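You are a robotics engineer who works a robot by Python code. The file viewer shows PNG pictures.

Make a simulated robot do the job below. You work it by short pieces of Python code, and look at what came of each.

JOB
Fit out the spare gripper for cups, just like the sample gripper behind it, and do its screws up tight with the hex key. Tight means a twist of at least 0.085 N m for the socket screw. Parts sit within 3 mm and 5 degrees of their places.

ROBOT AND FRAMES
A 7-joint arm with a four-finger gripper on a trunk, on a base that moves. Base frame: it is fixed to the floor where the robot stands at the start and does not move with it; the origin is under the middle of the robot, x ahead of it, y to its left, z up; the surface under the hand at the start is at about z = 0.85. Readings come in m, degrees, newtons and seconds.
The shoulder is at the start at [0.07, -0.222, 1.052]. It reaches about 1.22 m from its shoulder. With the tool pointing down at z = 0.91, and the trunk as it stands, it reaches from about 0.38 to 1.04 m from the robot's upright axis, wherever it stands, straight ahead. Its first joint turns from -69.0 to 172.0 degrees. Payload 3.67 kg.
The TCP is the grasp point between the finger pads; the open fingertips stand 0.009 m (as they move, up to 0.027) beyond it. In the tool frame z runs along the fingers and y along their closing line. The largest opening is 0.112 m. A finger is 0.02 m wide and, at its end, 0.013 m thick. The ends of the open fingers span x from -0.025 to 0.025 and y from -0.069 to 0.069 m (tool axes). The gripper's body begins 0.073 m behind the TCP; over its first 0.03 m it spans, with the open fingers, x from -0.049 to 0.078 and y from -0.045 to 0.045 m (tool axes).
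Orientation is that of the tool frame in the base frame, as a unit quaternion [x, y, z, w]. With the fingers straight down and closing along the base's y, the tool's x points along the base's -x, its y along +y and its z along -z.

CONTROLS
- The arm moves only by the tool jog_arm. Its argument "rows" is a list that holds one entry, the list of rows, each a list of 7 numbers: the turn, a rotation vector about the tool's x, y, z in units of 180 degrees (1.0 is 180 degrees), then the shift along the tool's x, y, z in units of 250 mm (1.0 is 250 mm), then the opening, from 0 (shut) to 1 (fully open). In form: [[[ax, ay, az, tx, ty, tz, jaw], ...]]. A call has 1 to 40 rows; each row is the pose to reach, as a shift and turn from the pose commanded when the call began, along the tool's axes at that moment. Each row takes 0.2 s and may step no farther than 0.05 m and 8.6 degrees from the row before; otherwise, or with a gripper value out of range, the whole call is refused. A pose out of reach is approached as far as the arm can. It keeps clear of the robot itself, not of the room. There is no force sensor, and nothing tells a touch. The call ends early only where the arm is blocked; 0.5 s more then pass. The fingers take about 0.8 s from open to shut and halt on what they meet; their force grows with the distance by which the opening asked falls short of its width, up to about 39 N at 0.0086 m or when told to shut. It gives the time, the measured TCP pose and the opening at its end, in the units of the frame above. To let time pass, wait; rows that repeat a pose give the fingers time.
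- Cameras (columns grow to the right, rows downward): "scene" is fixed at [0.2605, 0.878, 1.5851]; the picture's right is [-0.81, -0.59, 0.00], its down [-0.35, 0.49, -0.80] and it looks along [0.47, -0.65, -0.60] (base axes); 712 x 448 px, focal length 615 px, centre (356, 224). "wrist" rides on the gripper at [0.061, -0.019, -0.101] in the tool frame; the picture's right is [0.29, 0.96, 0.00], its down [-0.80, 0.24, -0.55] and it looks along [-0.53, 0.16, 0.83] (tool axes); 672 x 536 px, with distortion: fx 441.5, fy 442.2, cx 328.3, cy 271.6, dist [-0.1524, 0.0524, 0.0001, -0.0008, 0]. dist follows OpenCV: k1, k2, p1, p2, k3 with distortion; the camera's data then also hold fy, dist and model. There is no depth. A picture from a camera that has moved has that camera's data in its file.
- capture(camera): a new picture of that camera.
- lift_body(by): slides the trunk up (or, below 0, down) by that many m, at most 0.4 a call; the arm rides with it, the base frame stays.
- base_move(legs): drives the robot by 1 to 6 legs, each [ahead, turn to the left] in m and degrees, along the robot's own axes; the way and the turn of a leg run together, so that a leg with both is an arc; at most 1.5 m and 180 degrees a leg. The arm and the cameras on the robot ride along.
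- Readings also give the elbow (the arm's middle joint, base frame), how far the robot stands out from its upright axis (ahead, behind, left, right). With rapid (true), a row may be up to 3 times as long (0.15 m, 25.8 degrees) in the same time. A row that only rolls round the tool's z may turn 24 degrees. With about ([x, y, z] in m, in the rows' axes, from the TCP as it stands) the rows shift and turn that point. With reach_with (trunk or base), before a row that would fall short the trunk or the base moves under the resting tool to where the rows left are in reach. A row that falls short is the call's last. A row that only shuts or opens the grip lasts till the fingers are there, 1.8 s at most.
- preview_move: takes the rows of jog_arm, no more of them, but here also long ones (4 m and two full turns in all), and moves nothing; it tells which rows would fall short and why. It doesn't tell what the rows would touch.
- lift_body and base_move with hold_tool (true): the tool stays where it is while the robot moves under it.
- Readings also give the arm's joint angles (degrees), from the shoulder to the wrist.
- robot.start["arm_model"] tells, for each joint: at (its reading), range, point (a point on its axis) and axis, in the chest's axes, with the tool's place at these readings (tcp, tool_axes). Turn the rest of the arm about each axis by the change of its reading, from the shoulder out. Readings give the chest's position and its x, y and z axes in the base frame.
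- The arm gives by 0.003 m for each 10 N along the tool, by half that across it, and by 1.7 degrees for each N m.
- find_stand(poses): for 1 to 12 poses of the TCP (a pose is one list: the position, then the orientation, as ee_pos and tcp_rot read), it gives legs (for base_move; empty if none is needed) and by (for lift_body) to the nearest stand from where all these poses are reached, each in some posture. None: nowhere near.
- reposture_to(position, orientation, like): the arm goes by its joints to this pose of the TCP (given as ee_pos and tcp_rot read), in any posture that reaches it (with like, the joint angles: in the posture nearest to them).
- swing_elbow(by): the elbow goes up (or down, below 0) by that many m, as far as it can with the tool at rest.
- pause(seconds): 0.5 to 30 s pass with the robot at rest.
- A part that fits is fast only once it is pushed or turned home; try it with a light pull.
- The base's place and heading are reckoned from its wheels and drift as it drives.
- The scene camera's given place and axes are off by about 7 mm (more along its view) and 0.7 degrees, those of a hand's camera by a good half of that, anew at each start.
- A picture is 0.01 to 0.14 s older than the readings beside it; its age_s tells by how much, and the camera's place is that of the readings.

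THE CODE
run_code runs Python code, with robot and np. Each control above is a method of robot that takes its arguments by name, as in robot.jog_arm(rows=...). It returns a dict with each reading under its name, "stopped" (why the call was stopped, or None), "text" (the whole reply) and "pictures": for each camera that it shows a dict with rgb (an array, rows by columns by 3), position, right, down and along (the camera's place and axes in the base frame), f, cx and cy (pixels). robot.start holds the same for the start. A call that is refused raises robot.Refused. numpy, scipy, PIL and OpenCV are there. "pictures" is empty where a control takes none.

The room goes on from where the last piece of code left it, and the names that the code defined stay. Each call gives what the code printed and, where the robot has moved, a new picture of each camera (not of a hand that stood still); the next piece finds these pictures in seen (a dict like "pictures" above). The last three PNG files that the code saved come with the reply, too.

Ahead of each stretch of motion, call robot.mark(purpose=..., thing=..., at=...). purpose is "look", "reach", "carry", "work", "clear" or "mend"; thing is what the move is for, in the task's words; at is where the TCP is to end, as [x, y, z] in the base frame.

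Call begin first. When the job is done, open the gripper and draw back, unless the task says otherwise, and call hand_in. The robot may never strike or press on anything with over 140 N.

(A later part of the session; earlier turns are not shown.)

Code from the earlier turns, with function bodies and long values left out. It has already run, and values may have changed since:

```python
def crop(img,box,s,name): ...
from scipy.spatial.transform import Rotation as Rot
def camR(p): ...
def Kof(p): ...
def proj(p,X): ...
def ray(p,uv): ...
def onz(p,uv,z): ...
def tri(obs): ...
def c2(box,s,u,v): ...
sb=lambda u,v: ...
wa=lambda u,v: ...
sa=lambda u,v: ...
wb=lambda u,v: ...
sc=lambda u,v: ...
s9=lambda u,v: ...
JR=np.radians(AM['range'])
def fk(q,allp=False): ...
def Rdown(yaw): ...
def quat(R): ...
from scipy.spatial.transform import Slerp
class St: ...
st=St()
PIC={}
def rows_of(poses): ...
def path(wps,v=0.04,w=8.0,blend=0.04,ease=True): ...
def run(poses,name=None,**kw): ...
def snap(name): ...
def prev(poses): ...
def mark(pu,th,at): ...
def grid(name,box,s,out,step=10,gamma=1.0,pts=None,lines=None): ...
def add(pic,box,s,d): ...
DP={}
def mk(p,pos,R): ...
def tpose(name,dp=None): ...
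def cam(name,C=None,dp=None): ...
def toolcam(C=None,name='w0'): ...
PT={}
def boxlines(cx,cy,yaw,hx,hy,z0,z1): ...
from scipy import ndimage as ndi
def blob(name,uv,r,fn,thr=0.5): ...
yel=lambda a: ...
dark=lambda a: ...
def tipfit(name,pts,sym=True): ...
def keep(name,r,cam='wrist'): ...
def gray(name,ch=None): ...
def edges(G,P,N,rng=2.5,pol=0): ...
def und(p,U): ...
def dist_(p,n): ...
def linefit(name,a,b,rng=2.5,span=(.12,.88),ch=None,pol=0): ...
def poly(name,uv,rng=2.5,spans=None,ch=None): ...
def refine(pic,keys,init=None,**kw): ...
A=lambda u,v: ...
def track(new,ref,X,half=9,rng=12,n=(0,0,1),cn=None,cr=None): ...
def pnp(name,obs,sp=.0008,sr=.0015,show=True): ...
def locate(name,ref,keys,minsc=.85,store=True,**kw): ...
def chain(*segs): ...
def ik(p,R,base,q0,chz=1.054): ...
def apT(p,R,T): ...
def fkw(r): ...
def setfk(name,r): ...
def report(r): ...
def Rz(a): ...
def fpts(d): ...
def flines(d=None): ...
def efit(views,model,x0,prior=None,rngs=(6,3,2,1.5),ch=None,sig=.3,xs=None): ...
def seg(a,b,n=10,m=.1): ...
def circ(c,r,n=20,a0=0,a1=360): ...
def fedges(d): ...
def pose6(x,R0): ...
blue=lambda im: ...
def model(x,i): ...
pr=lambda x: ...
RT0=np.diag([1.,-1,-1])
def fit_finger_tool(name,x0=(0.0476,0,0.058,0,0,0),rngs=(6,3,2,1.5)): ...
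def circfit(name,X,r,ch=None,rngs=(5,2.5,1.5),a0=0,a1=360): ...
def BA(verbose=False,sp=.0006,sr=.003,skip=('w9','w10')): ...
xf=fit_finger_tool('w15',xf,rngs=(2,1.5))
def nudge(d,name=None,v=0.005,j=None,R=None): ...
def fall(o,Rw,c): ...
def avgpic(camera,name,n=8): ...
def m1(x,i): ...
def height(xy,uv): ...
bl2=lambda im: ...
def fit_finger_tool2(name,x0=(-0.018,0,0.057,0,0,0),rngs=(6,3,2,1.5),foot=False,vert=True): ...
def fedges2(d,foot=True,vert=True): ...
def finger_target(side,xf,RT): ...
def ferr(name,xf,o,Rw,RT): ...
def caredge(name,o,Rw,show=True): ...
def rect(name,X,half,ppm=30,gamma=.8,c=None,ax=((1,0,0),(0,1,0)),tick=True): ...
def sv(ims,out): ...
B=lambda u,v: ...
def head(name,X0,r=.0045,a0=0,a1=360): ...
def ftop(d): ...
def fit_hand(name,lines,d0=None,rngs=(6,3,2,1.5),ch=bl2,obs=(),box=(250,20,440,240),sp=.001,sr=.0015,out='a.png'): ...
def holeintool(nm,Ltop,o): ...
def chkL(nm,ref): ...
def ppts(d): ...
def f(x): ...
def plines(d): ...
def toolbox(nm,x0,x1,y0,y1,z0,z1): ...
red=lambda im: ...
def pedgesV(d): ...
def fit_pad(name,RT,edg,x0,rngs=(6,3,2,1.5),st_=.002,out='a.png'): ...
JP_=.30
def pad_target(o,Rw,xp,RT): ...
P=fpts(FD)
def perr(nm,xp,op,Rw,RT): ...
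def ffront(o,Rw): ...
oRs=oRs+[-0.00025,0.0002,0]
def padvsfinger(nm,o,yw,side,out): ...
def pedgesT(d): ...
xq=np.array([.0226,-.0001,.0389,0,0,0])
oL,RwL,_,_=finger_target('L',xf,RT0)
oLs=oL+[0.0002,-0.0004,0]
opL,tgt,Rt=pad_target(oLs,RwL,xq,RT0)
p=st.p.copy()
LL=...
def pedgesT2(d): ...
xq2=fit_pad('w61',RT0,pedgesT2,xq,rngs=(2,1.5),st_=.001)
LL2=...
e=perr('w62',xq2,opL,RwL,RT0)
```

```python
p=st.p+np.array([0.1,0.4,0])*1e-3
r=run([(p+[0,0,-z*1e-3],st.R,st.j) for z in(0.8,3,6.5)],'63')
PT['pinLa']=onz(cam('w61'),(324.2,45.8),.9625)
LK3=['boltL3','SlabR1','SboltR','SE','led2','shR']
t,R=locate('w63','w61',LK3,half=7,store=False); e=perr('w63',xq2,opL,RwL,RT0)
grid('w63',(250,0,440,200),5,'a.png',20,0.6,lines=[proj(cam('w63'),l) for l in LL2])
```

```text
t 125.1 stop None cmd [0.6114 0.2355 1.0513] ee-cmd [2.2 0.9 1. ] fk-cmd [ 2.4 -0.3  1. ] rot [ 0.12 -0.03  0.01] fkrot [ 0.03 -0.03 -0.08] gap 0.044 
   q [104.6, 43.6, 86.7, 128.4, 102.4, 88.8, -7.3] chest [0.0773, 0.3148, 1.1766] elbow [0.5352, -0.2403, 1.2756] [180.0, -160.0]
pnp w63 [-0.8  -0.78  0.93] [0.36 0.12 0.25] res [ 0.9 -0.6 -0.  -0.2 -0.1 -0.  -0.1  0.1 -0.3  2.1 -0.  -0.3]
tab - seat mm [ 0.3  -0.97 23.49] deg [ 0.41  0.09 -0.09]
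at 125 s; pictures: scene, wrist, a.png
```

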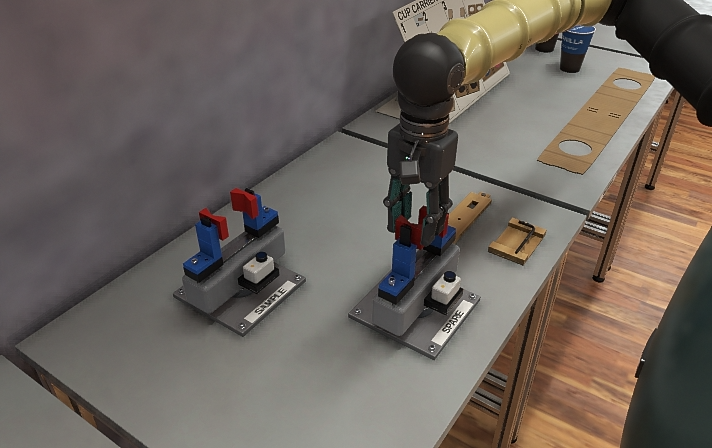

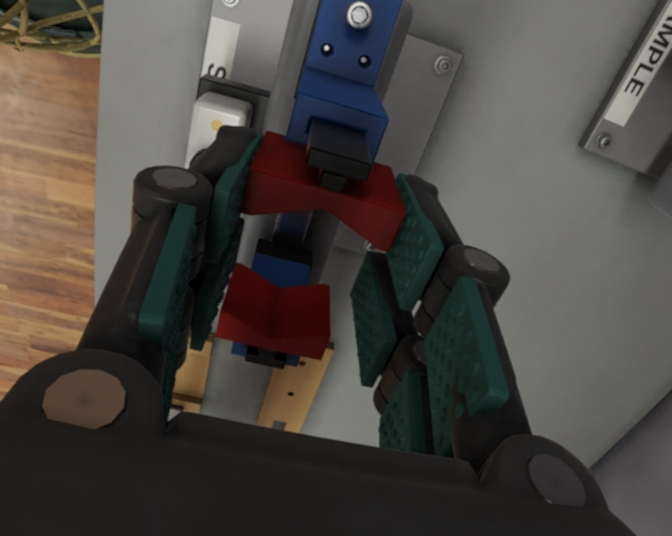

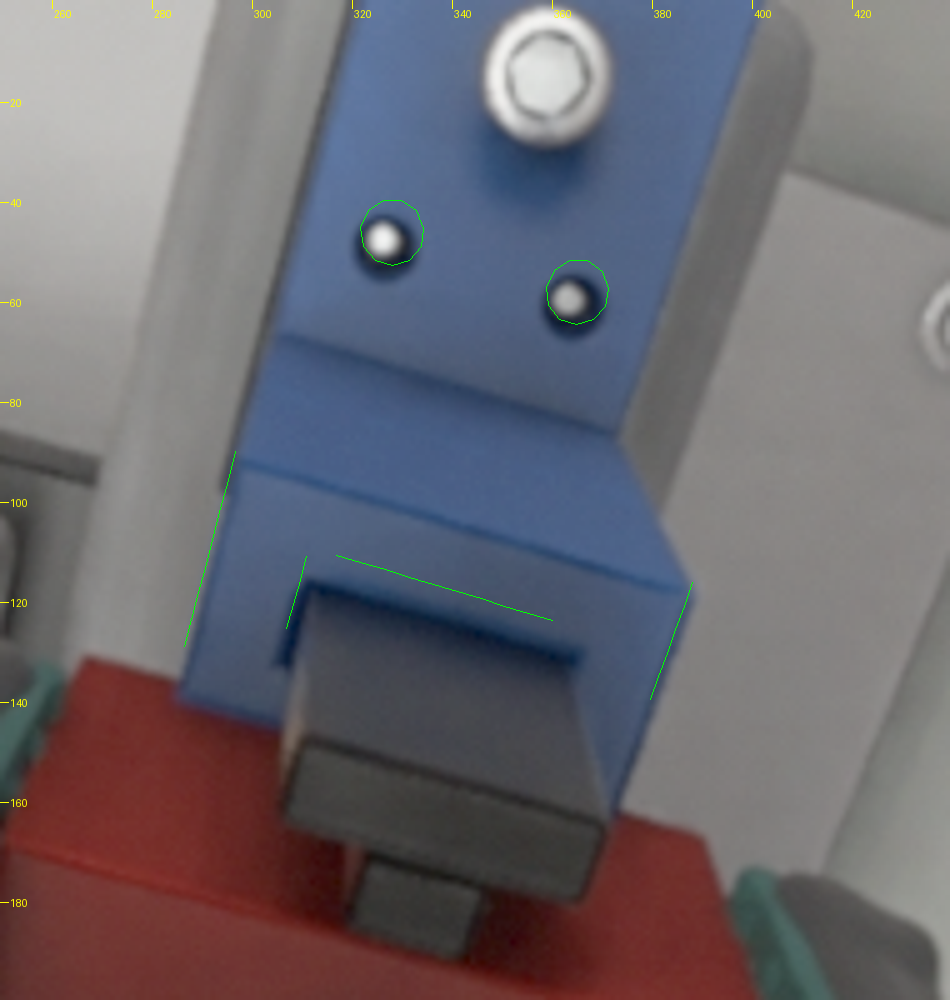

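```python
p=st.p+np.array([-0.2,0,0])*1e-3; Rc=st.R
r=run([(np.r_[p[:2],z],Rc,JP_) for z in(1.047,1.041,1.035,1.030,1.026,1.023,1.0205)],'64')
grid('w64',(250,0,440,220),5,'a.png',20,0.6,lines=[proj(cam('w64'),l) for l in LL2])
```

```text
t 126.7 stop None cmd [0.6112 0.2355 1.0205] ee-cmd [ 1.3 -0.8 10.6] fk-cmd [ 2.4 -0.9 10.2] rot [ 0.86 -0.43  0.  ] fkrot [ 0.81 -0.17  0.04] gap 0.044 
   q [103.2, 44.1, 85.3, 129.1, 100.1, 86.8, -7.4] chest [0.077, 0.3151, 1.1772] elbow [0.5337, -0.2436, 1.2627] [180.0, -160.0]
at 127 s; pictures: scene, wrist, a.png
```

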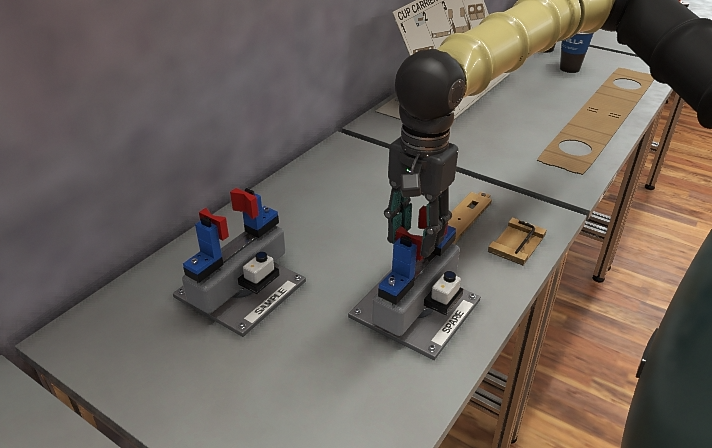

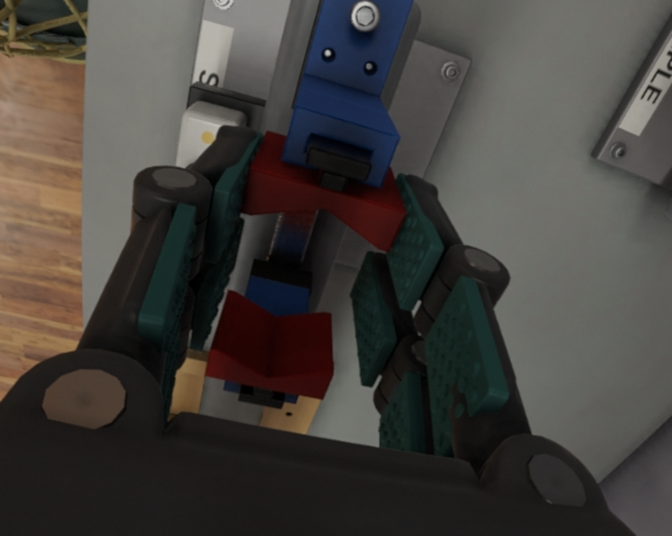

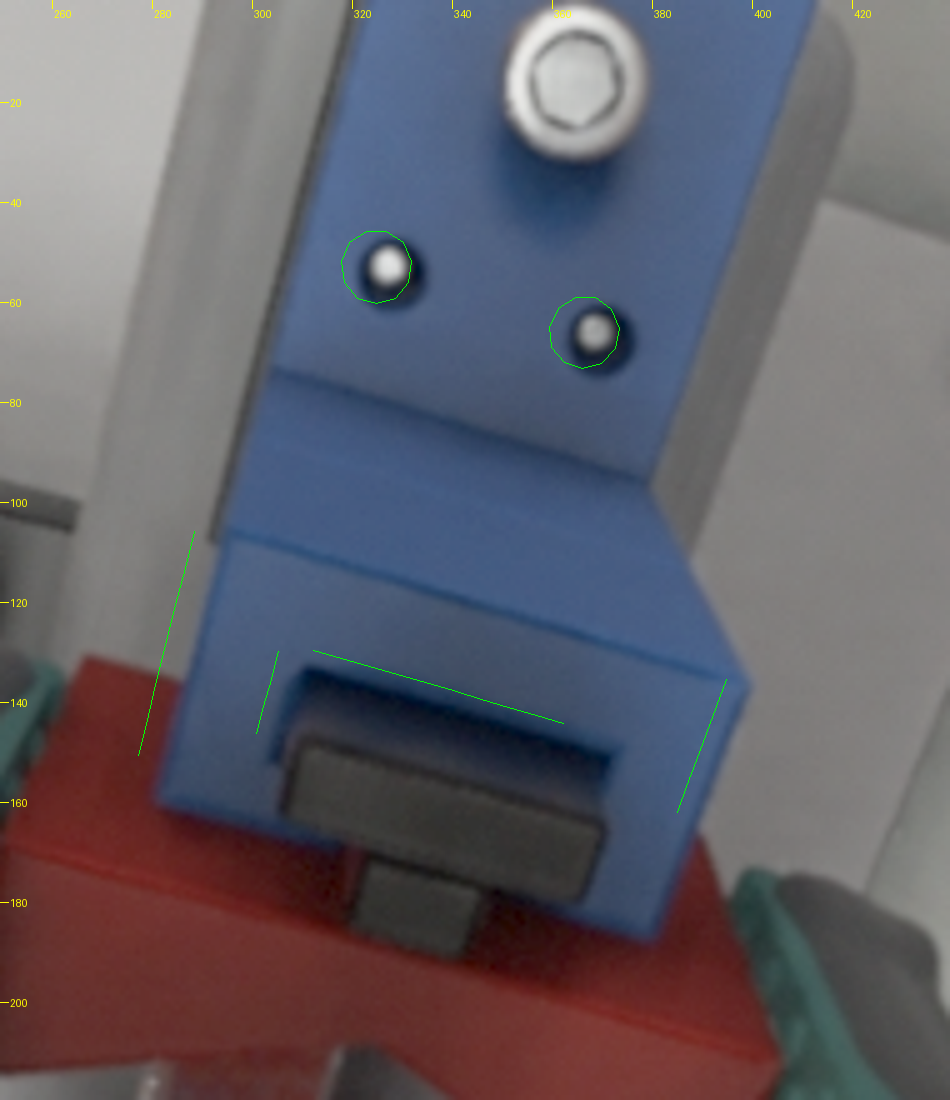

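```python
import inspect
p0=st.p.copy()
mark('clear','red pad',[p0[0],p0[1],1.075])
poses=chain(lambda:path([([p0[0],p0[1],1.029],st.R,0.30)],v=0.009,ease=False),
            lambda:path([(st.p,st.R,0.52)],ease=False),
            lambda:path([([p0[0],p0[1],1.075],st.R,0.52)],v=0.02))
r=run(poses,'65')
print(r['text'])
```

```text
t 128.6 stop None cmd [0.6112 0.2355 1.075 ] ee-cmd [2.1 0.2 1.1] fk-cmd [ 0.7 -1.5  1.9] rot [ 0.04  0.21 -0.08] fkrot [-0.    0.26  0.1 ] gap 0.058 
   q [106.5, 43.6, 87.7, 127.7, 105.2, 90.0, -8.0] chest [0.0763, 0.3146, 1.1767] elbow [0.5324, -0.2406, 1.2895] [230.0, -160.0]
t: 128.6
ee_pos: [0.6186, 0.2346, 1.0758]
tcp_rot: [0.698, 0.717, -0.001, -0.001]
finger_gap: 0.058
joint angles: [106.5, 43.6, 87.7, 127.7, 105.2, 90.0, -8.0]
elbow: [0.5324, -0.2406, 1.2895]
joints allow a turn about the tool's z of: [230.0, -160.0]
trunk travel left (down, up): [-0.622, 0.218]
robot x, y, heading: [0.08, 0.3139, 0.0]
stands out: [0.593, 0.28, 0.3, 0.633]
chest position: [0.0763, 0.3146, 1.1767]
chest axes: [[1.0, -0.0023, -0.0002], [0.0023, 1.0, 0.0004], [0.0002, -0.0004, 1.0]]
at 129 s; pictures: scene, wrist
```

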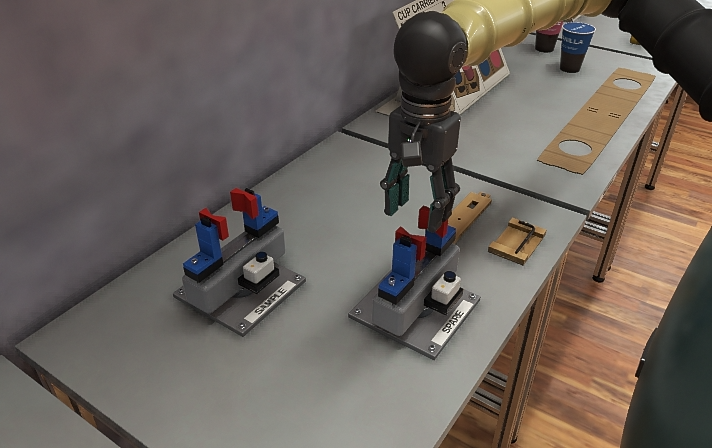

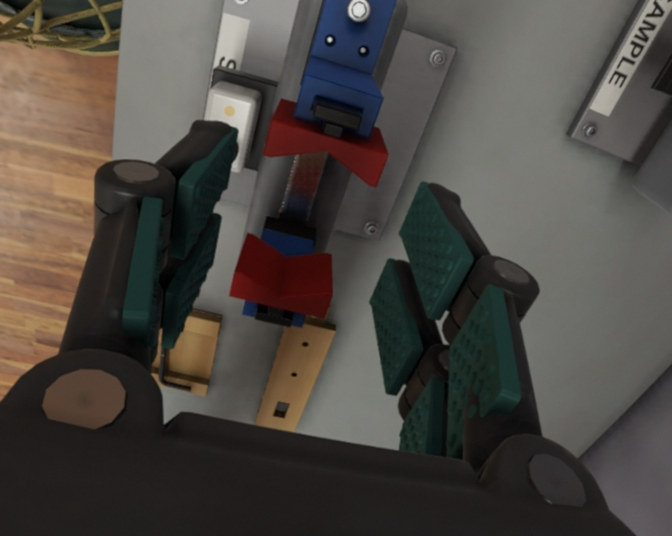

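```python
for n in ['w2','w30','w38']:
    c=cam(n); print(n,c['position'].round(3),proj(c,[PT['kdot'],PT['ktip'],PT['kshort']]).round(1).tolist())
print({k:np.round(PT[k],4).tolist() for k in ['kdot','ktip','kshort','ksh2','restA','restB','restC','restD','restE','restE2','shR']})
sv([rect(n,[0.548,-0.042,0.866],0.062,ppm=5,gamma=.6) for n in ['w2','w30','w38']],'a.png')
sv([rect(n,[oLs[0],oLs[1],0.976],0.009,ppm=25,gamma=1.0) for n in ['w62','w63','w64']],'b.png')
print(sorted(PIC.keys()))
```

```text
w2 [ 0.508 -0.054  1.117] [[332.9, 53.8], [416.4, 78.0], [238.3, 93.7]]
w30 [0.655 0.015 1.023] [[-52.5, 71.5], [-86.0, -105.5], [47.2, 204.4]]
w38 [0.653 0.09  1.024] [[-20.9, 250.7], [-32.2, 147.8], [58.5, 338.6]]
{'kdot': [0.5343, -0.0436, 0.8705], 'ktip': [0.5331, 0.0032, 0.8679], 'kshort': [0.5685, -0.0872, 0.8688], 'ksh2': [0.5686, -0.0876, 0.866], 'restA': [0.5133, 0.0098, 0.8639], 'restB': [0.5825, 0.0124, 0.8635], 'restC': [0.583, -0.0066, 0.8645], 'restD': [0.514, -0.0087, 0.8645], 'restE': [0.5857, -0.0972, 0.8652], 'restE2': [0.5856, -0.0971, 0.863], 'shR': [0.669, -0.0356, 0.8606]}
['s0', 's1', 's10', 's11', 's12', 's13', 's14', 's15', 's16', 's17', 's18', 's19', 's2', 's20', 's21', 's22', 's23', 's24', 's25', 's26', 's27', 's28', 's29', 's3', 's30', 's31', 's32', 's33', 's34', 's35', 's36', 's37', 's38', 's39', 's4', 's40', 's41', 's42', 's43', 's44', 's45', 's46', 's47', 's48', 's49', 's5', 's50', 's51', 's52', 's53', 's54', 's55', 's56', 's57', 's58', 's59', 's6', 's60', 's61', 's62', 's63', 's64', 's65', 's7', 's8', 's9', 'w0', 'w1', 'w10', 'w11', 'w12', 'w13', 'w14', 'w15', 'w16', 'w17', 'w18', 'w19', 'w2', 'w20', 'w21', 'w22', 'w23', 'w24', 'w25', 'w26', 'w27', 'w28', 'w29', 'w3', 'w30', 'w31', 'w32', 'w33', 'w34', 'w35', 'w36', 'w37', 'w38', 'w39', 'w4',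 'w40', 'w41', 'w42', 'w43', 'w44', 'w45', 'w46', 'w47', 'w48', 'w49', 'w5', 'w50', 'w51', 'w52', 'w53', 'w54', 'w55', 'w56', 'w57', 'w58', 'w59', 'w6', 'w60', 'w61', 'w62', 'w63', 'w64', 'w65', 'w7', 'w8', 'w9']
at 129 s; pictures: a.png, b.png
```

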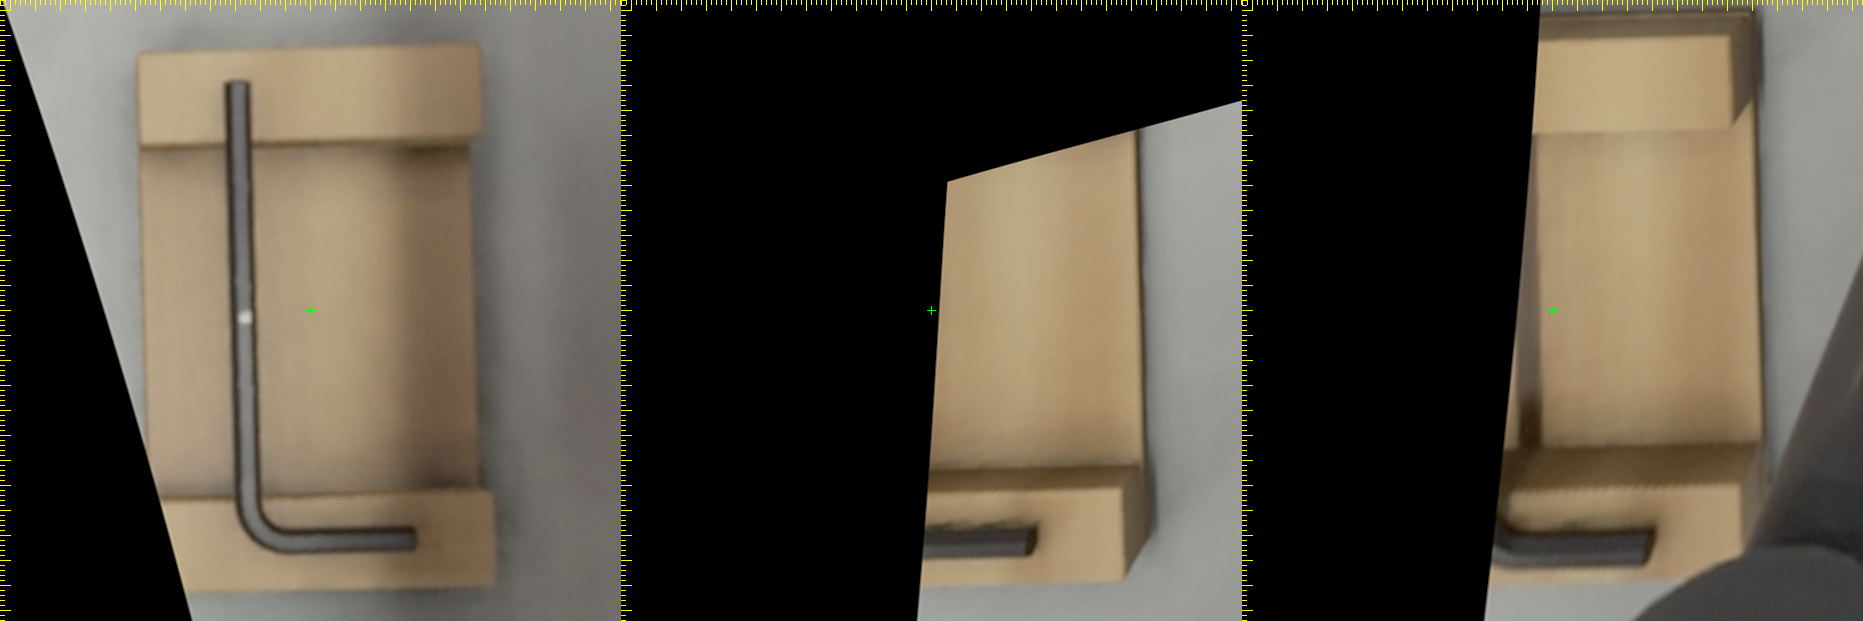

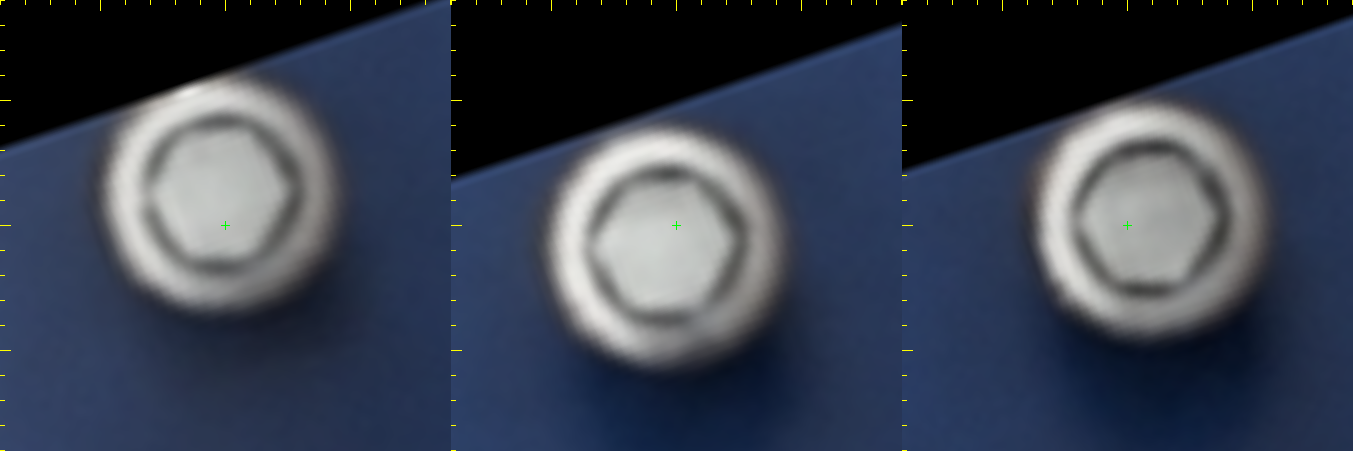

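```python
out=[]
for n in sorted([k for k in PIC if k[0]=='w'],key=lambda k:int(k[1:])):
    if int(n[1:])<36: continue
    c=cam(n)
    for lab,o in (('L',oLs),('R',oRs)):
        X=np.array([o[0],o[1],0.976]); u=proj(c,X)[0]; d=X-c['position']
        if 10<u[0]<660 and 10<u[1]<430 and d@c['along']>0: out.append((n,lab,u.round(0).tolist(),round(np.linalg.norm(d),3),round(np.degrees(np.arccos(-d[2]/np.linalg.norm(d))),0)))
for o in out: print(o)
```

```text
('w36', 'R', [323.0, 195.0], np.float64(0.137), np.float64(24.0))
('w37', 'R', [328.0, 166.0], np.float64(0.156), np.float64(20.0))
('w41', 'L', [298.0, 237.0], np.float64(0.173), np.float64(29.0))
('w42', 'L', [298.0, 259.0], np.float64(0.16), np.float64(32.0))
('w43', 'L', [296.0, 274.0], np.float64(0.151), np.float64(34.0))
('w44', 'L', [295.0, 262.0], np.float64(0.19), np.float64(33.0))
('w48', 'R', [297.0, 223.0], np.float64(0.217), np.float64(27.0))
('w49', 'R', [299.0, 225.0], np.float64(0.212), np.float64(27.0))
('w50', 'R', [294.0, 228.0], np.float64(0.21), np.float64(28.0))
('w51', 'R', [296.0, 231.0], np.float64(0.21), np.float64(28.0))
('w52', 'R', [296.0, 236.0], np.float64(0.205), np.float64(29.0))
('w53', 'R', [292.0, 259.0], np.float64(0.188), np.float64(32.0))
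('w54', 'R', [293.0, 257.0], np.float64(0.189), np.float64(32.0))
('w55', 'R', [295.0, 253.0], np.float64(0.191), np.float64(31.0))
('w56', 'R', [294.0, 259.0], np.float64(0.189), np.float64(32.0))
('w57', 'R', [299.0, 217.0], np.float64(0.221), np.float64(27.0))
('w61', 'L', [355.0, 15.0], np.float64(0.193), np.float64(4.0))
('w61', 'R', [264.0, 325.0], np.float64(0.255), np.float64(41.0))
('w62', 'L', [360.0, 16.0], np.float64(0.19), np.float64(4.0))
('w62', 'R', [265.0, 333.0], np.float64(0.25), np.float64(41.0))
('w63', 'L', [361.0, 13.0], np.float64(0.184), np.float64(4.0))
('w63', 'R', [264.0, 335.0], np.float64(0.247), np.float64(42.0))
('w64', 'L', [362.0, 16.0], np.float64(0.162), np.float64(5.0))
('w64', 'R', [257.0, 366.0], np.float64(0.231), np.float64(46.0))
('w65', 'R', [272.0, 307.0], np.float64(0.265), np.float64(39.0))
at 129 s; pictures: none, as the robot has not moved
```

```python
ims=[rect(n,[o[0],o[1],0.976],0.009,ppm=25,gamma=1.0) for n,o in [('w36',oRs),('w37',oRs),('w43',oLs),('w44',oLs)]]
sv(ims,'a.png')
for n,o in [('w36',oRs),('w37',oRs),('w43',oLs),('w44',oLs)]:
    d=np.array([o[0],o[1],0.976])-cam(n)['position']; print(n,(d[:2]/-d[2]).round(3))
```

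```text
w36 [ 0.12  -0.418]
w37 [ 0.108 -0.34 ]
w43 [ 0.121 -0.667]
w44 [ 0.108 -0.628]
at 129 s; pictures: a.png
```

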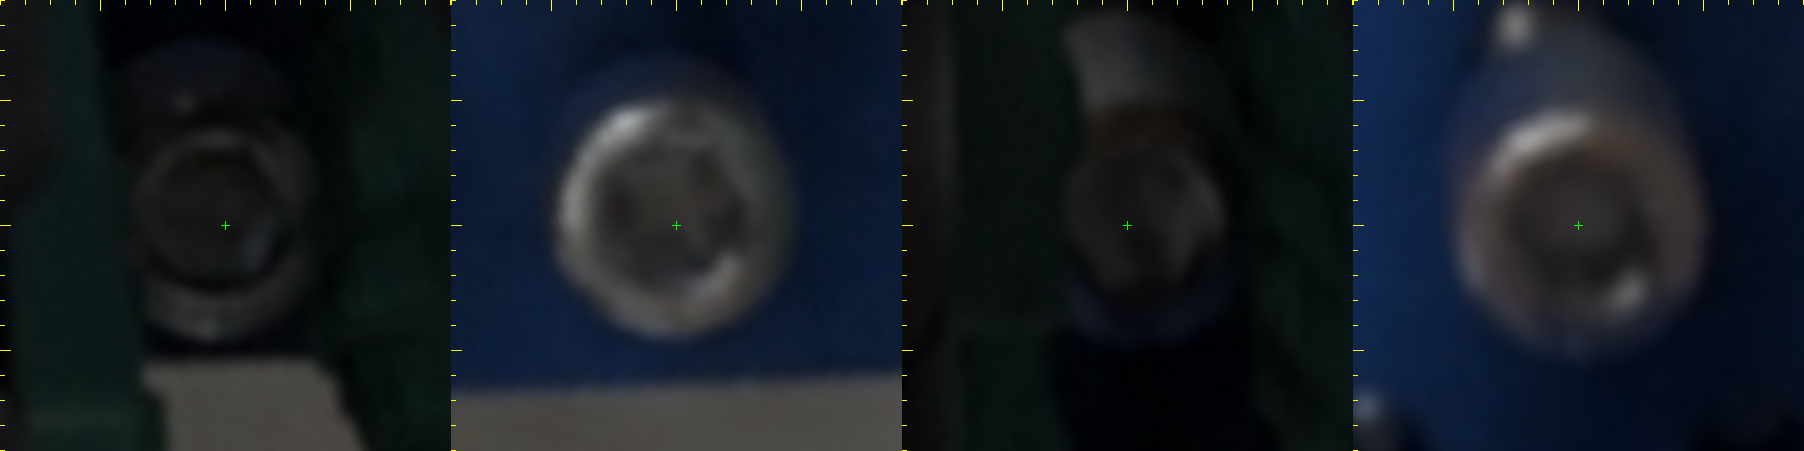

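```python
print(np.degrees(JR).round(1))
q0=np.radians(st.last['joint angles'] if 'joint angles' in st.last else st.last['joint_angles'])
print(list(st.last.keys()))
def Rtilt(az,al):
    # Rdown(az) pitched about its own y; al>0: fingers point toward the camera side
    return Rdown(az)@Rot.from_euler('y',al,degrees=True).as_matrix()
print(Rtilt(90,45).round(3))
base=(0.0763,0.3146,0.13)
def walk(wps,q,n=8):
    p,R=st.p,st.R
    for lab,p1,R1 in wps:
        sl=Slerp([0,1],Rot.from_matrix([R,R1]))
        for t in np.linspace(0,1,n+1)[1:]:
            q,e,el=ik(p+(np.array(p1)-p)*t,sl(t).as_matrix(),base,q,1.1767)
        print(lab,np.degrees(q).round(0),round(e,4),el.round(2)); p,R=np.array(p1),R1
    return q
Rp=Rtilt(90,45)
rz=lambda a:Rot.from_euler('z',a,degrees=True).as_matrix()
for sgn in (1,-1):
    walk([('pick',[0.535,-0.05,0.89],Rp),('half',[0.6,-0.05,0.95],Rp@rz(90*sgn)),('stand',[0.669,-0.05,0.90],Rp@rz(179.9*sgn)),('top',[0.684,-0.036,0.955],Rdown(180)),('R240',[0.62,0.148,1.07],Rdown(240)),('R120',[0.62,0.122,1.07],Rdown(120)),('R0',[0.60,0.135,1.07],Rdown(0)),('R-60',[0.607,0.148,1.07],Rdown(-66))],q0)
    print()
```

```text
[[ -66.  170.]
 [ -23.  147.]
 [-147.  147.]
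 [   2.  144.]
 [-164.  164.]
 [-115.  115.]
 [-172.  172.]]
['stopped', 'text', 't', 'ee_pos', 'tcp_rot', 'finger_gap', 'joint angles', 'elbow', "joints allow a turn about the tool's z of", 'trunk travel left (down, up)', 'robot x, y, heading', 'stands out', 'chest position', 'chest axes', 'pictures']
[[ 0.     1.     0.   ]
 [ 0.707 -0.     0.707]
 [ 0.707  0.    -0.707]]
pick [ 86.  96.  76. 128. 125.  57. -76.] 0.0 [ 0.13 -0.43  1.17]
half [ 88.  91.  83. 122. 128.  63.  18.] 0.0 [ 0.18 -0.43  1.17]
stand [ 88.  83.  78. 113. 129.  59. 104.] 0.0 [ 0.25 -0.42  1.17]
top [150.  17.  -9. 121. 164.  27. 172.] 0.0384 [ 0.43 -0.06  1.59]
R240 [162.  12.  14. 130. 154.  38. 152.] 0.0 [ 0.34 -0.01  1.65]
R120 [170.  45. -22. 144. 164.  -2. 172.] 0.3558 [ 0.24 -0.28  1.53]
R0 [   4.  -23.  147.  144.  111. -115.  157.] 0.2689 [0.21 0.31 0.71]
R-60 [  12.  -23.  147.  144.   84. -115.  172.] 0.3299 [0.28 0.31 0.72]

pick [ 86.  96.  76. 128. 125.  57. -76.] 0.0 [ 0.13 -0.43  1.17]
half [  92.   91.   79.  122.  128.   63. -162.] 0.0 [ 0.18 -0.43  1.17]
stand [ 142.   39.  -11.  113.   23.  -45. -139.] 0.0 [ 0.42 -0.24  1.47]
top [140. -15. -28. 122.  52. -38. -59.] 0.0 [0.5  0.21 1.54]
R240 [165. -22.  -5. 130.  36. -41. -88.] 0.0 [0.31 0.29 1.63]
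R120 [163. -23. -10. 130.  38. -42.  27.] 0.0 [0.32 0.29 1.63]
R0 [166. -23.  -7. 133.  38. -41. 148.] 0.0 [0.3  0.29 1.63]
R-60 [163. -23. -11. 141.  73. -34. 172.] 0.0952 [0.32 0.29 1.63]
at 129 s; pictures: none, as the robot has not moved
```

```python
Rp=Rtilt(91.6,45)
corner=np.array([0.5353,-0.0565,0.8565])
pG=corner-Rp@np.array([-0.025,0,0.026]); print(pG)
pre=pG+np.array([0,-0.008,0.030])
poses=path([([0.575,0.09,1.085],Rtilt(91.6,18),0.4),([0.540,-0.05,0.99],Rtilt(91.6,42),0.28),(pre,Rp,0.27)],v=0.035,w=7,blend=0.06)
print(len(poses)); prev(poses)
```

```text
[ 0.5353 -0.0572  0.8926]
13
every row is in reach
at 129 s; pictures: scene, wrist
```

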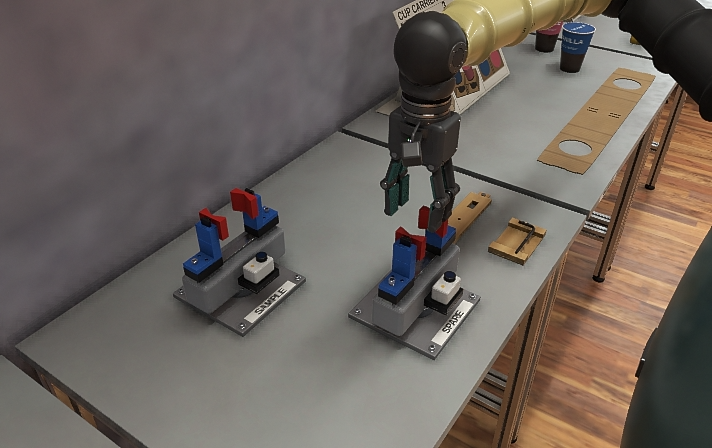

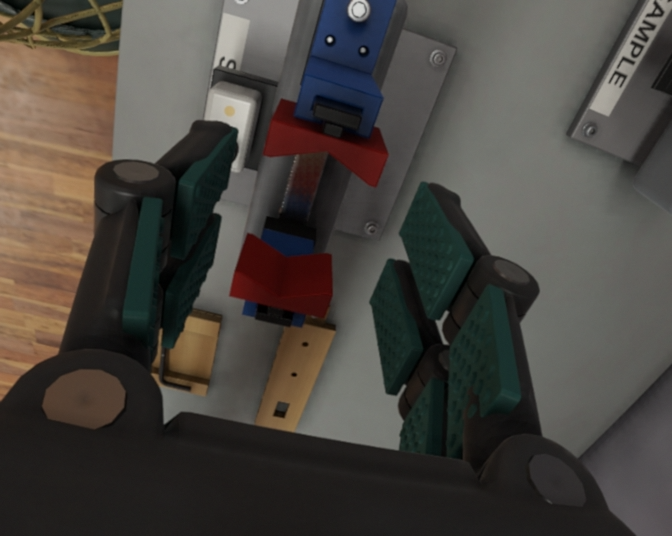

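```python
mark('reach','hex key',pG)
r=run(poses,'66')
c=cam('w66')
K0=[[0.5336,0.0036,0.866],[0.5362,-0.080,0.866],[0.543,-0.0875,0.866],[0.569,-0.087,0.866]]
grid('w66',(150,60,520,440),2.6,'a.png',step=20,gamma=.7,lines=[proj(c,K0)],pts=proj(c,[PT[k] for k in ['restA','restB','restC','restD','restE2','kdot']]))
```

```text
t 131.9 stop None cmd [ 0.5353 -0.0652  0.9226] ee-cmd [-0.1 -1.4  1. ] fk-cmd [ 0.2 -0.4  1.3] rot [-0.14  0.22  0.3 ] fkrot [-0.14  0.16  0.27] gap 0.031 
   q [88.1, 96.7, 79.7, 126.2, 127.0, 63.4, -76.5] chest [0.0767, 0.315, 1.1743] elbow [0.1188, -0.4262, 1.1694] [250.0, -90.0]
at 132 s; pictures: scene, wrist, a.png
```

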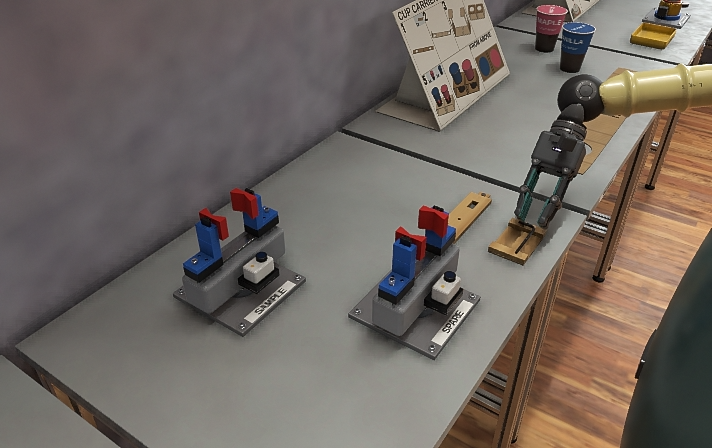

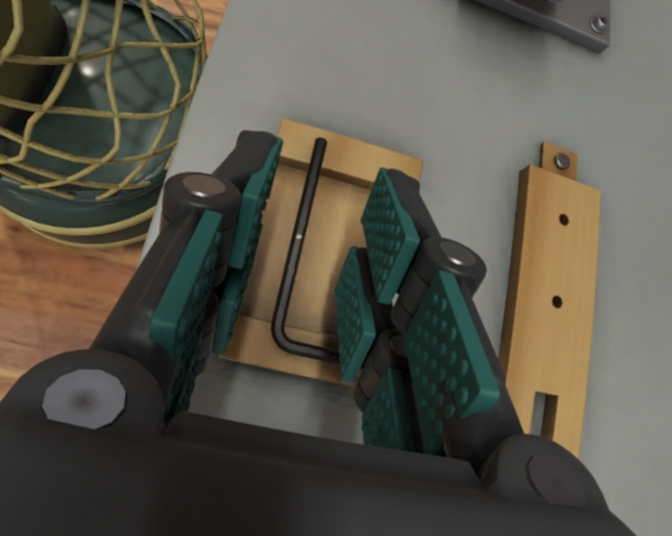

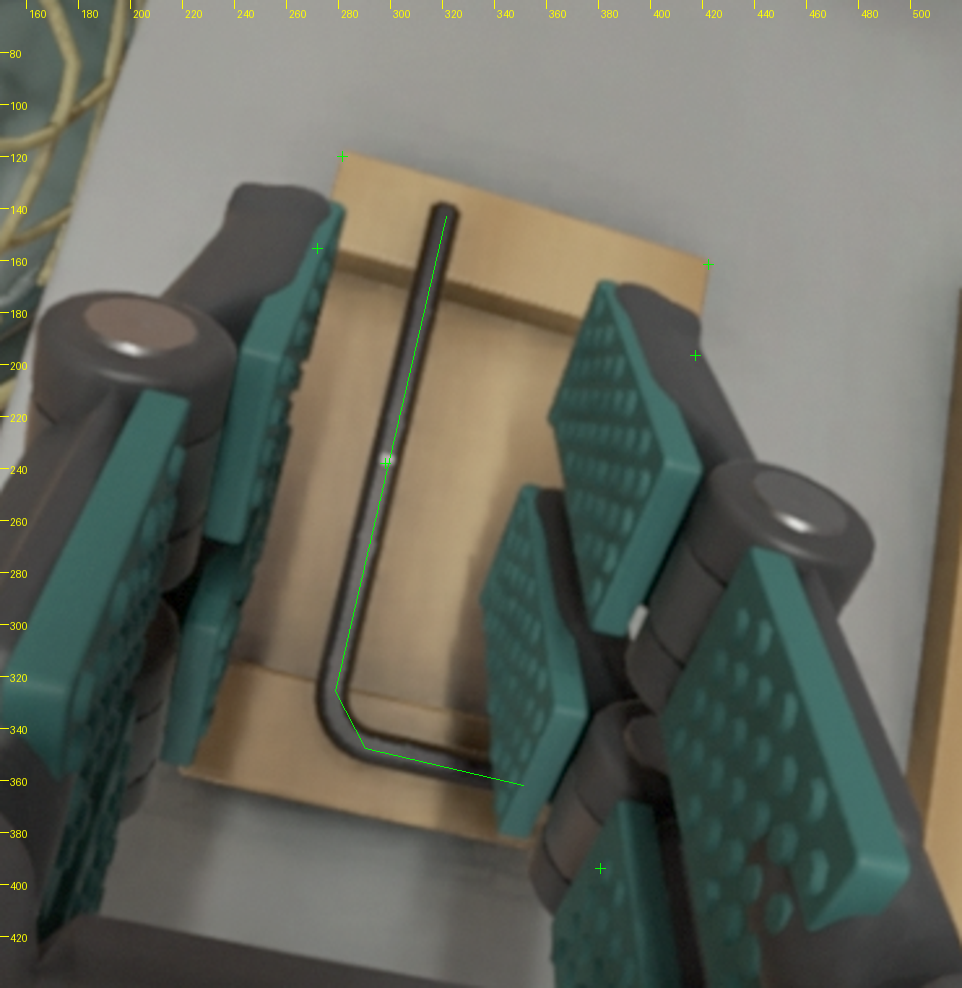

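```python
grid('w66',(300,110,400,210),9,'a.png',step=10,gamma=.8)
grid('w66',(520,130,610,330),5,'b.png',step=10,gamma=.8,pts=proj(c,[PT['shR'],[0.668,0.0093,0.8606],PT['nailL'],PT['tabL0'],PT['tabL1']]))
```

```text
at 132 s; pictures: a.png, b.png
```

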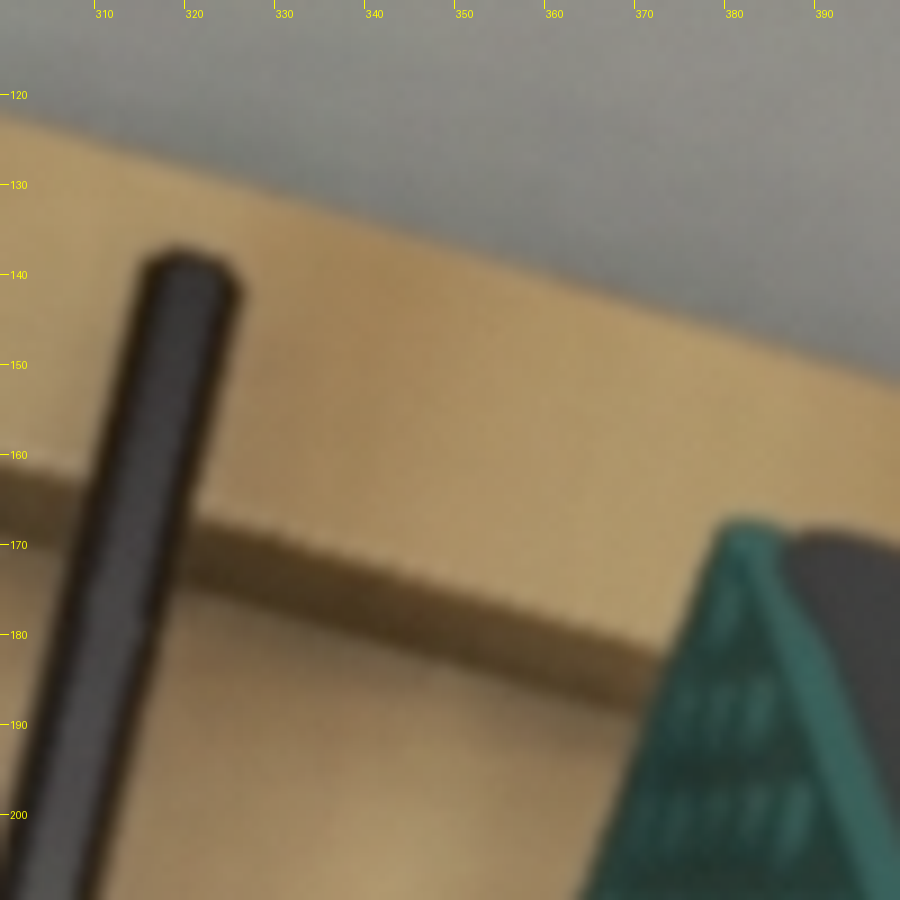

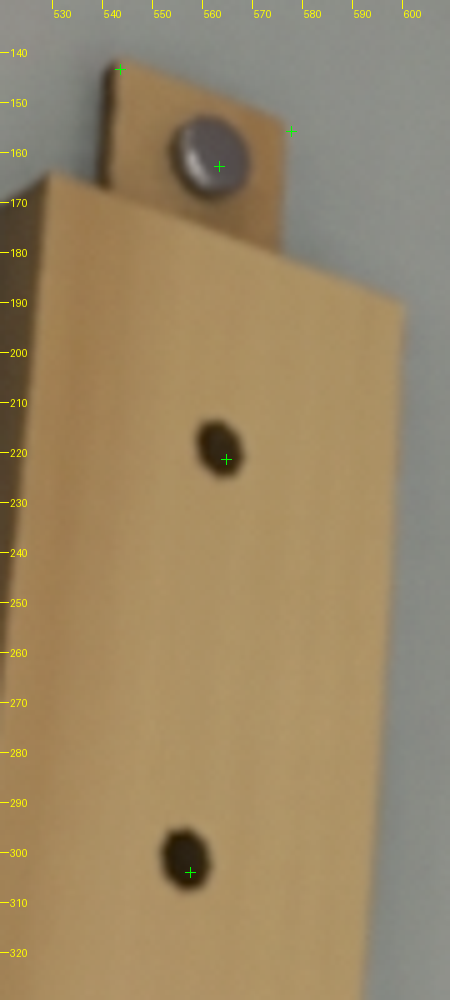

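```python
obs=[]
for k in ['nailL','tabL0','tabL1','shR']:
    o,s_=track('w66','w38',PT[k]); print(k,o,s_)
    if s_>.8: obs.append((PT[k],o))
for k in ['kdot','restA','restB']:
    o,s_=track('w66','w2',PT[k],half=7); print(k,o,s_)
    if s_>.8: obs.append((PT[k],o))
pnp('w66',obs); c=cam('w66')
T=onz(c,c2((300,110,400,210),9,450,587),0.8635); d=ray(c,c2((300,110,400,210),9,430,657)); t=(T[1]-c['position'][1])/d[1]; print('rail edge',T,'bed',c['position']+t*d)
def lin(a): return (a/255.)**2.2
# key width
def prof(name,X,dirn,half=6e-3,along=(0,1,0),L=.02):
    c=cam(name); g=np.linspace(-half,half,241); out=[]
    for s in np.linspace(-L/2,L/2,21):
        U=proj(c,np.array(X)+g[:,None]*np.array(dirn)+s*np.array(along)); out.append(ndi.map_coordinates(PIC[name]['rgb'][...,0].astype(float),[U[:,1],U[:,0]],order=3))
    return g,np.mean(out,0)
for n in ['w66','w2']:
    g,pv=prof(n,[0.5345,-0.028,0.866],(1,0,0),along=(-.028,1,0)); print(n,np.c_[g*1e3,pv][::6].round(1).tolist())
for n in ['w66','w38','w44','w45','w46','w58']:
    for X in (PT['shR'],[0.668,0.0093,0.8606]):
        u=proj(cam(n),X)[0]
        if 10<u[0]<660 and 10<u[1]<420: print(n,u.round(0),round(np.linalg.norm(cam(n)['position']-X),3))
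sv([rect('w66',X,0.006,ppm=35,gamma=1) for X in (PT['shR'],[0.668,0.0093,0.8606])]+[rect('w38',PT['shR'],0.006,ppm=35,gamma=1),rect('w66',[0.5345,-0.028,0.866],0.006,ppm=35,gamma=1)],'a.png')
```

```text
nailL [553.5429 151.5152] 0.24652987718582153
tabL0 [556.2181 155.8974] 0.7037865519523621
tabL1 [569.0754 160.3419] 0.7311778664588928
shR [556.6488 301.438 ] 0.9958814978599548
kdot [298.3616 236.1266] 0.9636468887329102
restA [281.9388 117.4265] 0.8553440570831299
restB [421.8063 162.0842] 0.8577102422714233
pnp w66 [-0.03 -1.11  0.74] [-0.02 -0.06 -0.02] res [ 0.1  0.6  0.1 -0.3 -0.2  1.   0.  -2.3]
rail edge [ 0.5501 -0.0069  0.8635] bed [ 0.5512 -0.0069  0.8547]
w66 [[-6.0, 132.5], [-5.7, 132.4], [-5.4, 132.2], [-5.1, 131.7], [-4.8, 131.2], [-4.5, 130.9], [-4.2, 130.3], [-3.9, 127.1], [-3.6, 115.3], [-3.3, 91.2], [-3.0, 60.7], [-2.7, 36.0], [-2.4, 24.5], [-2.1, 24.4], [-1.8, 32.1], [-1.5, 44.1], [-1.2, 55.0], [-0.9, 60.6], [-0.6, 61.7], [-0.3, 61.7], [0.0, 62.0], [0.3, 61.0], [0.6, 55.6], [0.9, 44.3], [1.2, 33.4], [1.5, 31.2], [1.8, 41.9], [2.1, 64.1], [2.4, 91.4], [2.7, 113.2], [3.0, 123.4], [3.3, 126.2], [3.6, 126.7], [3.9, 127.0], [4.2, 127.6], [4.5, 128.5], [4.8, 129.2], [5.1, 129.9], [5.4, 130.4], [5.7, 130.9], [6.0, 131.6]]
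w2 [[-6.0, 131.7], [-5.7, 131.0], [-5.4, 130.0], [-5.1, 128.5], [-4.8, 126.9], [-4.5, 125.4], [-4.2, 123.8], [-3.9, 120.6], [-3.6, 112.2], [-3.3, 94.8], [-3.0, 69.9], [-2.7, 44.5], [-2.4, 27.0], [-2.1, 22.2], [-1.8, 28.5], [-1.5, 41.0], [-1.2, 54.9], [-0.9, 65.1], [-0.6, 69.3], [-0.3, 69.9], [0.0, 69.7], [0.3, 68.7], [0.6, 64.8], [0.9, 55.4], [1.2, 41.7], [1.5, 31.5], [1.8, 34.9], [2.1, 54.1], [2.4, 80.9], [2.7, 105.1], [3.0, 120.4], [3.3, 126.5], [3.6, 127.7], [3.9, 127.9], [4.2, 128.4], [4.5, 128.9], [4.8, 129.2], [5.1, 129.6], [5.4, 130.1], [5.7, 130.5], [6.0, 131.0]]
w66 [557. 302.] 0.244
w66 [564. 220.] 0.258
w38 [279. 303.] 0.207
w38 [304. 219.] 0.183
at 132 s; pictures: a.png
```

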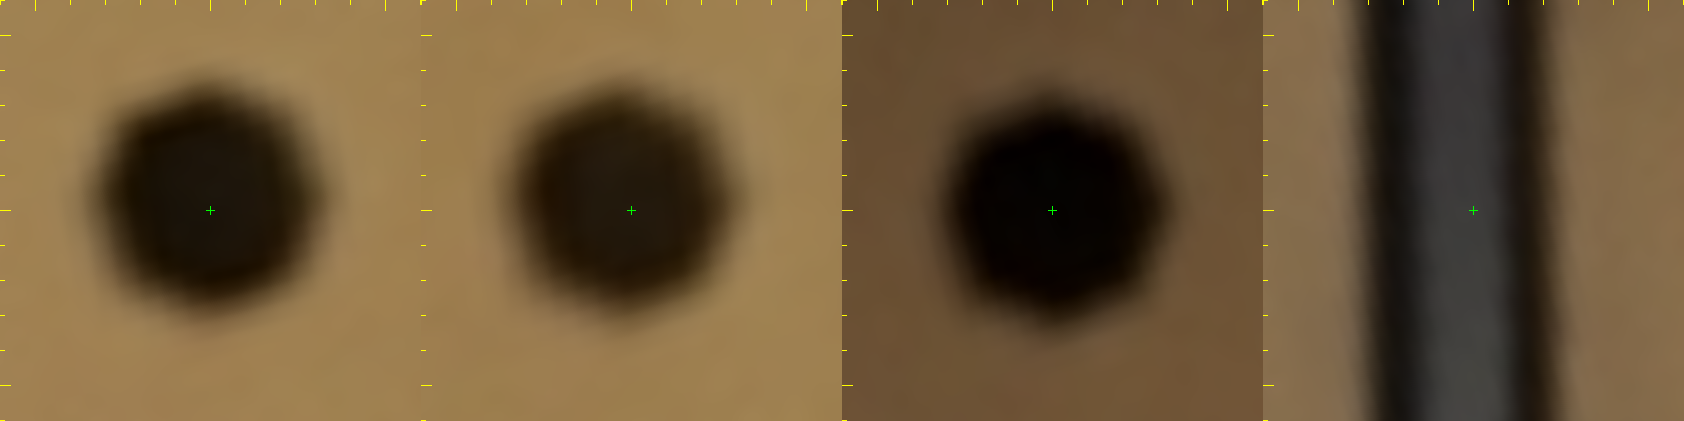

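```python
pG2=pG+np.array([-0.0005,0.0005,-0.0005])
poses=chain(lambda:path([(pG2,Rp,0.16)],v=0.012),lambda:[(pG2,Rp,0.16),(pG2,Rp,0.0)])
r=run(poses,'67')
grid('w67',(180,60,460,400),3,'a.png',step=20,gamma=.7)
```

```text
t 133.7 stop None cmd [ 0.5348 -0.0567  0.8921] ee-cmd [ 1.9 -0.2  0.2] fk-cmd [ 1.2 -0.   0.6] rot [-0.06  0.14  0.27] fkrot [0.03 0.24 0.34] gap 0.0066 
   q [86.8, 95.3, 76.8, 125.9, 125.8, 59.9, -78.1] chest [0.0769, 0.3152, 1.1743] elbow [0.1291, -0.4267, 1.1673] [250.0, -90.0]
at 134 s; pictures: scene, wrist, a.png
```

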